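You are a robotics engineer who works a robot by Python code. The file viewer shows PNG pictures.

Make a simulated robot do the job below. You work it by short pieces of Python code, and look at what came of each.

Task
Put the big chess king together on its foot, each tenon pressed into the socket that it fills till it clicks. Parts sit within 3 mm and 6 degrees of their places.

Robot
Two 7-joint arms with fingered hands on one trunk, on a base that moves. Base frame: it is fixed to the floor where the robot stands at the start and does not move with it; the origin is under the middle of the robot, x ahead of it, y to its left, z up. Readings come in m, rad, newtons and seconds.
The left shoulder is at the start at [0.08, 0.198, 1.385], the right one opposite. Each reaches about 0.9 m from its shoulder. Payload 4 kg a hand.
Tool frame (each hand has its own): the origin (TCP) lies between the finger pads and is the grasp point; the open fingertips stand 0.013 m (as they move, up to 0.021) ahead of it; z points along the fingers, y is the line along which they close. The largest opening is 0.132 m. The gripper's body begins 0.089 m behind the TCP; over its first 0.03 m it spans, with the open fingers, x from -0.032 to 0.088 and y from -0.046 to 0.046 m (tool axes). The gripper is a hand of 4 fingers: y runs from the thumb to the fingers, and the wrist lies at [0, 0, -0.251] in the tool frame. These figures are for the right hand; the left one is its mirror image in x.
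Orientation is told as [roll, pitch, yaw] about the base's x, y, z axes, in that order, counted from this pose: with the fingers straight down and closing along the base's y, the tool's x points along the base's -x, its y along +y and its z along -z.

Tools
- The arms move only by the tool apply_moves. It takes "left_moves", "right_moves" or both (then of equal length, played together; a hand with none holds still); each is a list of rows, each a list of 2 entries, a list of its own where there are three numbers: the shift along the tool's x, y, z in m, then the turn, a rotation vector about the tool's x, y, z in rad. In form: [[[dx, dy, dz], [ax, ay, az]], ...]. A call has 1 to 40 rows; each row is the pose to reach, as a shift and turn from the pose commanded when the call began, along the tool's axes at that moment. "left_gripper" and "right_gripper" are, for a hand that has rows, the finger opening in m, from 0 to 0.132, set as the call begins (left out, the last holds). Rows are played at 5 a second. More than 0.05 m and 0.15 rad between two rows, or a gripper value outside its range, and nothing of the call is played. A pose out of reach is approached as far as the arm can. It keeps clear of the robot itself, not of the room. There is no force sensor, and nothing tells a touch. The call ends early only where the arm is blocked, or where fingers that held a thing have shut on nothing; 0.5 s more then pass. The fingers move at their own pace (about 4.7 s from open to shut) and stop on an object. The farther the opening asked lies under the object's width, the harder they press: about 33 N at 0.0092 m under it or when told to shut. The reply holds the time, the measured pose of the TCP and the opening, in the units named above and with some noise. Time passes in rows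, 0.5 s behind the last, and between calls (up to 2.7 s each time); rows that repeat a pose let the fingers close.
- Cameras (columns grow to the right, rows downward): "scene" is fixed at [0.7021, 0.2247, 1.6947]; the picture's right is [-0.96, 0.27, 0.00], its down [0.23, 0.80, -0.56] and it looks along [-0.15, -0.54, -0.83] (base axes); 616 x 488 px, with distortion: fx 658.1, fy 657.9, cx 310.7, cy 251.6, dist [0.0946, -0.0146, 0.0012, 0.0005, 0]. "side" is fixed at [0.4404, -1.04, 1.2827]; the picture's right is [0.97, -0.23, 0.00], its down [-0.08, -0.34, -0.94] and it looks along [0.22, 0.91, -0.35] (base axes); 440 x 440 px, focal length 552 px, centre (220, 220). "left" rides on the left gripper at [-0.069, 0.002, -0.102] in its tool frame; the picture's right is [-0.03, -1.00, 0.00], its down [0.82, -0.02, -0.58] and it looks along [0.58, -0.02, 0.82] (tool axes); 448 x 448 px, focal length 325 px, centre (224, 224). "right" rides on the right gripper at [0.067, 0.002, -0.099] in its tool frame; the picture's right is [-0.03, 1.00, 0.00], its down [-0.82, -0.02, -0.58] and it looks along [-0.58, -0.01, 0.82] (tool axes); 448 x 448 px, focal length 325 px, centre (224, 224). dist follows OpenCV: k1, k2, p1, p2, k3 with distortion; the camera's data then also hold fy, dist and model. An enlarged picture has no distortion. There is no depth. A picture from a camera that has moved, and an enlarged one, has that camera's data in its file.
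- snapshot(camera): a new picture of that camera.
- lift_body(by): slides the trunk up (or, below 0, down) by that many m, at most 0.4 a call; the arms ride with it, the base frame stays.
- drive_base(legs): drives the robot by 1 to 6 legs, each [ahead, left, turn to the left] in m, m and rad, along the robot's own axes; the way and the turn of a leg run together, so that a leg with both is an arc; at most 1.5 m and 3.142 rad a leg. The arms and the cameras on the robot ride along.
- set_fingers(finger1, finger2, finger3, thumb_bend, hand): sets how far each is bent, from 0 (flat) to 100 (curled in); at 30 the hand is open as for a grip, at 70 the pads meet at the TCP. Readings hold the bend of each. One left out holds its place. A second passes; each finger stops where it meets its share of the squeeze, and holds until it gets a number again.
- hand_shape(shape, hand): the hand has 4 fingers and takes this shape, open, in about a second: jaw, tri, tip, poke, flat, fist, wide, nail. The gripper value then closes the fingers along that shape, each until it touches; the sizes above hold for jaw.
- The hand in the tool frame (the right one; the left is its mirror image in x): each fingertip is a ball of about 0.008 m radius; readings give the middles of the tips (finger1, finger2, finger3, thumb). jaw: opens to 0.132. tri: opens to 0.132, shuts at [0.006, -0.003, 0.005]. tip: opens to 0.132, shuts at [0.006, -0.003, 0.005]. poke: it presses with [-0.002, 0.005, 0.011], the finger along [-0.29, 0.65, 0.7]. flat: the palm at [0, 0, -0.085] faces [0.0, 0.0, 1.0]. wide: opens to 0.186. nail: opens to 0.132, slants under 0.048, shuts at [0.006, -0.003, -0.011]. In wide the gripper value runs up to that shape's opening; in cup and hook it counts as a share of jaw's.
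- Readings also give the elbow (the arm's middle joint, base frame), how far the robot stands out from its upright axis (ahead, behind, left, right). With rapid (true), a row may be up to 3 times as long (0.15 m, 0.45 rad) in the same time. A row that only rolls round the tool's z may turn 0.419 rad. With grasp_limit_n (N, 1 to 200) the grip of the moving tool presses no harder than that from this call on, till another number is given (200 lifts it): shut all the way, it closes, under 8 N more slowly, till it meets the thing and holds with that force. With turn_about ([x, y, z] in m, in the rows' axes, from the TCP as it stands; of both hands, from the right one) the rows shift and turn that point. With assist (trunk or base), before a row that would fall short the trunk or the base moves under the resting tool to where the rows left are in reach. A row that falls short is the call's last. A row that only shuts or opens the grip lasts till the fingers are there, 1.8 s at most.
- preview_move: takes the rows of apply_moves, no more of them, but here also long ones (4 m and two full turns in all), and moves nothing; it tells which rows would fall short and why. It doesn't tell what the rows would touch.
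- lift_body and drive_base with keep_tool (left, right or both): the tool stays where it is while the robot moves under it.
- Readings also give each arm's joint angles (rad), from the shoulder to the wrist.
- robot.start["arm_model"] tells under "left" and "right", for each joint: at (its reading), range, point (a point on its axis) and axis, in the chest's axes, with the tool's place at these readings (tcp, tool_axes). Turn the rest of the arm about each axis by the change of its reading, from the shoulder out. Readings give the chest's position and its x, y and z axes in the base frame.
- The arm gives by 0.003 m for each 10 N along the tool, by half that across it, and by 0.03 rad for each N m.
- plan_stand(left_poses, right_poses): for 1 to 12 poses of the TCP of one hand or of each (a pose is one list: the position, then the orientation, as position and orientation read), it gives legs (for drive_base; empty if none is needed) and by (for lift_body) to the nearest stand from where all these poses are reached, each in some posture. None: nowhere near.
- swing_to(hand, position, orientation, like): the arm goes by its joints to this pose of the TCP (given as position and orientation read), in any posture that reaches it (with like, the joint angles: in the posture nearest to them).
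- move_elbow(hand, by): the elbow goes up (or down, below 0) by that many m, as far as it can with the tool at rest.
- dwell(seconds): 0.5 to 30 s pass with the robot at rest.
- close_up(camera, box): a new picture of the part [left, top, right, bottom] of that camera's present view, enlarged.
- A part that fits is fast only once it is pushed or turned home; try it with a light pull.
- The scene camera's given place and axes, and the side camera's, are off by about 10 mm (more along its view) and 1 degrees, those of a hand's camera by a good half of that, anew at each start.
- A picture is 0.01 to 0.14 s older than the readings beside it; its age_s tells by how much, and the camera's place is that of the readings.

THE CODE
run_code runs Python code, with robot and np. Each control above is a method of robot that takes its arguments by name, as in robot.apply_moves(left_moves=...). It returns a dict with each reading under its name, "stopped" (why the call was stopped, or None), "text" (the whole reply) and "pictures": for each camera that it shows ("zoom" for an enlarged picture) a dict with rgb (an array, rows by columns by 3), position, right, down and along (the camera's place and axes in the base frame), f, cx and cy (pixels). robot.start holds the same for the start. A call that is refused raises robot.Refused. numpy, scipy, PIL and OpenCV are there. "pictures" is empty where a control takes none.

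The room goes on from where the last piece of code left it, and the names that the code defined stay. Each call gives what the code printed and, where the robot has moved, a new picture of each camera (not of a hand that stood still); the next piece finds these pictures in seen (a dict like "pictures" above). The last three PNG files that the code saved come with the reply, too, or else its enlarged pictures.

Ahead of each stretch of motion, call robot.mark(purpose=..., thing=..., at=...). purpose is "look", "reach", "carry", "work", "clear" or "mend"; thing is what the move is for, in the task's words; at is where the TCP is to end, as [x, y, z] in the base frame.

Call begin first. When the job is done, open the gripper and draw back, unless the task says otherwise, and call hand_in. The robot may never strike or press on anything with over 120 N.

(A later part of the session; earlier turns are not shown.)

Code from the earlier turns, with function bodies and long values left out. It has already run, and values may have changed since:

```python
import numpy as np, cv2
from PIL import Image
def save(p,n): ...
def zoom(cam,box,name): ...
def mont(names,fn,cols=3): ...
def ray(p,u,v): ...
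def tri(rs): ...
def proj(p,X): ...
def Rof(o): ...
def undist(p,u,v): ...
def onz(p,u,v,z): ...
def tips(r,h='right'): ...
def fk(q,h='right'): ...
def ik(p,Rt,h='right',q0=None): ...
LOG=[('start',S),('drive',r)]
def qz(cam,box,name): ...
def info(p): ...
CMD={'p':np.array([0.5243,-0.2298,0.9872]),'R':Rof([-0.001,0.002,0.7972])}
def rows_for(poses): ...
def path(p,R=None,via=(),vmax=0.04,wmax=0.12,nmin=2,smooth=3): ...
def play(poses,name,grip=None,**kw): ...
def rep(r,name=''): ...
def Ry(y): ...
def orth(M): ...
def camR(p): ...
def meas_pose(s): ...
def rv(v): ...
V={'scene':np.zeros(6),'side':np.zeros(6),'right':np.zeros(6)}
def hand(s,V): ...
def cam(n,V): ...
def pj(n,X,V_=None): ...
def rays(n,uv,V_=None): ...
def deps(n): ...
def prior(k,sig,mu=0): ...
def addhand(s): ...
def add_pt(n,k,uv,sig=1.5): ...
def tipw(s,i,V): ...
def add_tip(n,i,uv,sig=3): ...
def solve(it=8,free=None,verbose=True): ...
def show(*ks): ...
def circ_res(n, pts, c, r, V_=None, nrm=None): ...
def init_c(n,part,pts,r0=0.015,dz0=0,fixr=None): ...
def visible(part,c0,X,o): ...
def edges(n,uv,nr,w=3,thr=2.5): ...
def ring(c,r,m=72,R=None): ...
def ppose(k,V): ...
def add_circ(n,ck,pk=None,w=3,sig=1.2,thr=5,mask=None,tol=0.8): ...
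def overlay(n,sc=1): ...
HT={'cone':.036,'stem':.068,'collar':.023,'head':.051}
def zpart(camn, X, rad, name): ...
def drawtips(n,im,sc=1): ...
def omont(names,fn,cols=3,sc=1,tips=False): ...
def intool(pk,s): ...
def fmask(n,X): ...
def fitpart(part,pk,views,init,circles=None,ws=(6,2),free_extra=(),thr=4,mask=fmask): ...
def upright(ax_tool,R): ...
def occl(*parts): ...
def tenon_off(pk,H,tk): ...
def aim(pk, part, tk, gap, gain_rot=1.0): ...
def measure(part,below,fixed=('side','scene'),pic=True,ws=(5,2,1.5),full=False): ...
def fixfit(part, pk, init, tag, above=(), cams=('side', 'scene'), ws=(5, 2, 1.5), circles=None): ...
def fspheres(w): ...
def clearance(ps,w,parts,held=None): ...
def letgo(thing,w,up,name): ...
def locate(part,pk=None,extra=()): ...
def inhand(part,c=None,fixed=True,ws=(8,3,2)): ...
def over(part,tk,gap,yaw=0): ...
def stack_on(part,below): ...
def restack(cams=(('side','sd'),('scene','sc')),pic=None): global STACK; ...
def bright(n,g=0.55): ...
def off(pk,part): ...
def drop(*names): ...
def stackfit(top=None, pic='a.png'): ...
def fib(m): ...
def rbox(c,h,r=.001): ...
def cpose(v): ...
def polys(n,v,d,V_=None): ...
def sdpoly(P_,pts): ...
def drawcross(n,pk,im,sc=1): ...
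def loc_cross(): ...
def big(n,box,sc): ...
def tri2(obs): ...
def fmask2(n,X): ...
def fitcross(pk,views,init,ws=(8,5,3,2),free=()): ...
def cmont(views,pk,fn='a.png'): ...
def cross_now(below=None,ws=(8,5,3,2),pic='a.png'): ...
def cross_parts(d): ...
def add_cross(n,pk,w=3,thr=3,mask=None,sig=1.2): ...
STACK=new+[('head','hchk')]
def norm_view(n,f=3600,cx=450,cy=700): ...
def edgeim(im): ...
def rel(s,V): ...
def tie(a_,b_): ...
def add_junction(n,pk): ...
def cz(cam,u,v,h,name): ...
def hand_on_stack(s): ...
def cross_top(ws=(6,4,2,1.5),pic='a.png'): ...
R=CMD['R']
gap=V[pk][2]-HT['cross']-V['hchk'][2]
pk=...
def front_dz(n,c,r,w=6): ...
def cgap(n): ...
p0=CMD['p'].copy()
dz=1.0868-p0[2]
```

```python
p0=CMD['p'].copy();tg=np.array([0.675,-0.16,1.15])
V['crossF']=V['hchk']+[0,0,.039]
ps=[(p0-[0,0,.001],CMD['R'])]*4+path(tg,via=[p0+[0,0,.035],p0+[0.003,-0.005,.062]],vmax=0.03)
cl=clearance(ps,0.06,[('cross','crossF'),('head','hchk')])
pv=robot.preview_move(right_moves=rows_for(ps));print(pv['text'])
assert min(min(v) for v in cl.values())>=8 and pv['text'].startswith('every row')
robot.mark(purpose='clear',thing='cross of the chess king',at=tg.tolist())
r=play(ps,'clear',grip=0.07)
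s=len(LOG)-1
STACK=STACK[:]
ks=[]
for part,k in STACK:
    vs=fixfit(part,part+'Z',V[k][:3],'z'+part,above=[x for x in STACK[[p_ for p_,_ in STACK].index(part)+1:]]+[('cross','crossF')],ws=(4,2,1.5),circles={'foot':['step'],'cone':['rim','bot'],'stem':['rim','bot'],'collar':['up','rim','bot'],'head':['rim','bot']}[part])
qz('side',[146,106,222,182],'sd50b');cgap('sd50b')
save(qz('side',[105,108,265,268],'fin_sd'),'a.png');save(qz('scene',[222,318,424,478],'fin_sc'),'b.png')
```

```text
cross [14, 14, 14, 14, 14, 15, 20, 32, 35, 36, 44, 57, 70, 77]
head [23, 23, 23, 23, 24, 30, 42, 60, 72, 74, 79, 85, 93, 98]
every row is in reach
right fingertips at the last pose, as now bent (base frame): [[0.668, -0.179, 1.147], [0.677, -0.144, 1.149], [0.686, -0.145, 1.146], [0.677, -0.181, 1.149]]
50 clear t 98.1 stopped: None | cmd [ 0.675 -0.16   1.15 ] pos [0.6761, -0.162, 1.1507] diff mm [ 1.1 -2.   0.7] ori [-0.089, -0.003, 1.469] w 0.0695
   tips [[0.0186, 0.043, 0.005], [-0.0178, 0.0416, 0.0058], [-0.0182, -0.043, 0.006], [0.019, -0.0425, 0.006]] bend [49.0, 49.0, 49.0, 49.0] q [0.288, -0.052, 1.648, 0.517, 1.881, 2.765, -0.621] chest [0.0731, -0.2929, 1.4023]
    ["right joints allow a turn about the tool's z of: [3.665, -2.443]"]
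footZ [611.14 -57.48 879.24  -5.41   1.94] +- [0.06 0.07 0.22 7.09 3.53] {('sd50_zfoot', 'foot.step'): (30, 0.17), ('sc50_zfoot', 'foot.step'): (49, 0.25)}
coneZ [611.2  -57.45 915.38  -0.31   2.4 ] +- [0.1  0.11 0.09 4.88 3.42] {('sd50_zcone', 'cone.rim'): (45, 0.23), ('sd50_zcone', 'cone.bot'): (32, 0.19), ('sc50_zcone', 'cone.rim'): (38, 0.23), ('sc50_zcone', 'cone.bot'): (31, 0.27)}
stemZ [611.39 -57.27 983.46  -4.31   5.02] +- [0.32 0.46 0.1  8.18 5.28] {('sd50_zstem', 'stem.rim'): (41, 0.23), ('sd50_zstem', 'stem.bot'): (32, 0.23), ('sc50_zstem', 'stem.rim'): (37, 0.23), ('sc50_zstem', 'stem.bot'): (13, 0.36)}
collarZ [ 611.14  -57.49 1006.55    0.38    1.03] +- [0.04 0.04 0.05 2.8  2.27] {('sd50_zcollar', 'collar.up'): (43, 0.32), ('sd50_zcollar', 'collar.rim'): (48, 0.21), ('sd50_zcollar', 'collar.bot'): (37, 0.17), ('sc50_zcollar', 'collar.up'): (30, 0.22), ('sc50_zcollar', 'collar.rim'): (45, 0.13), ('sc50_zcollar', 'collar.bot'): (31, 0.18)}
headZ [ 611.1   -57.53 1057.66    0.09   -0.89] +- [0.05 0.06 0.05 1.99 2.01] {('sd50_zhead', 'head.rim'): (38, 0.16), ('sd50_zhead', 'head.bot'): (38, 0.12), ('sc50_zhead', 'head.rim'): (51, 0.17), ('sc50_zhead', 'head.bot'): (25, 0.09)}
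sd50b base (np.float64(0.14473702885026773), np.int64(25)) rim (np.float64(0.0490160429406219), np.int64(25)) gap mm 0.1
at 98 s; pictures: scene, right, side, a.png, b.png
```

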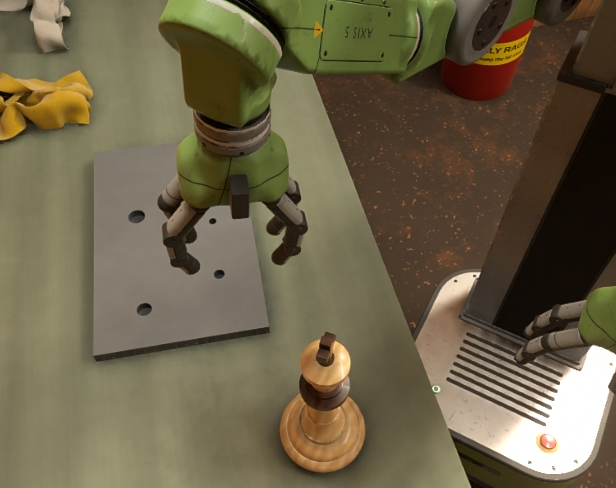

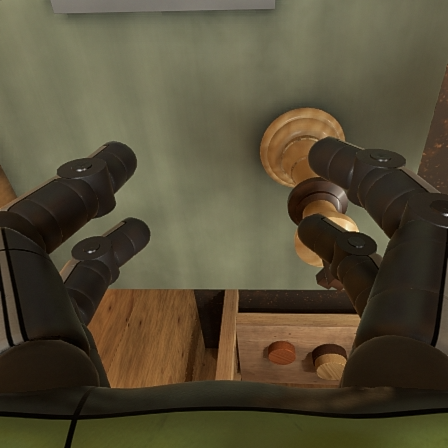

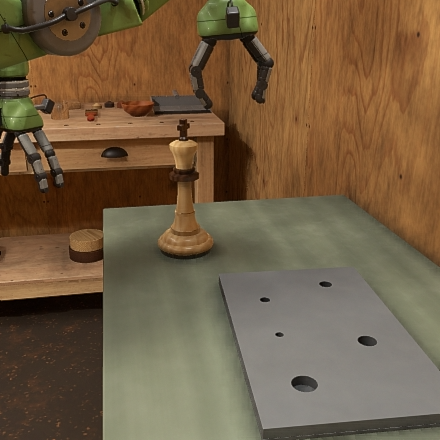

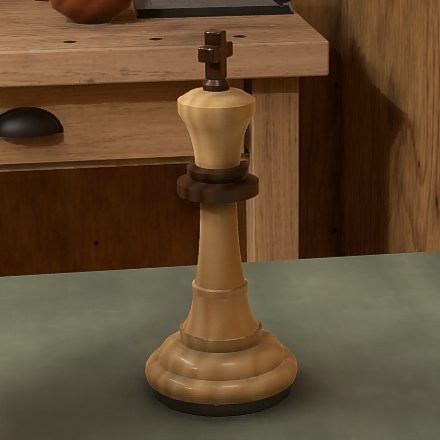

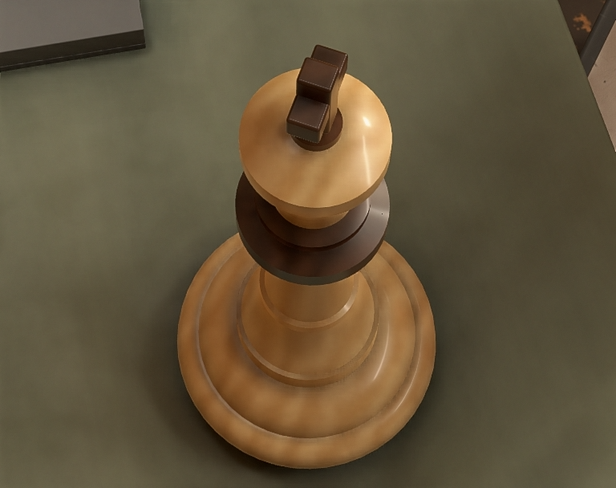

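Request:
hand_in()

```text
Handed in.
```

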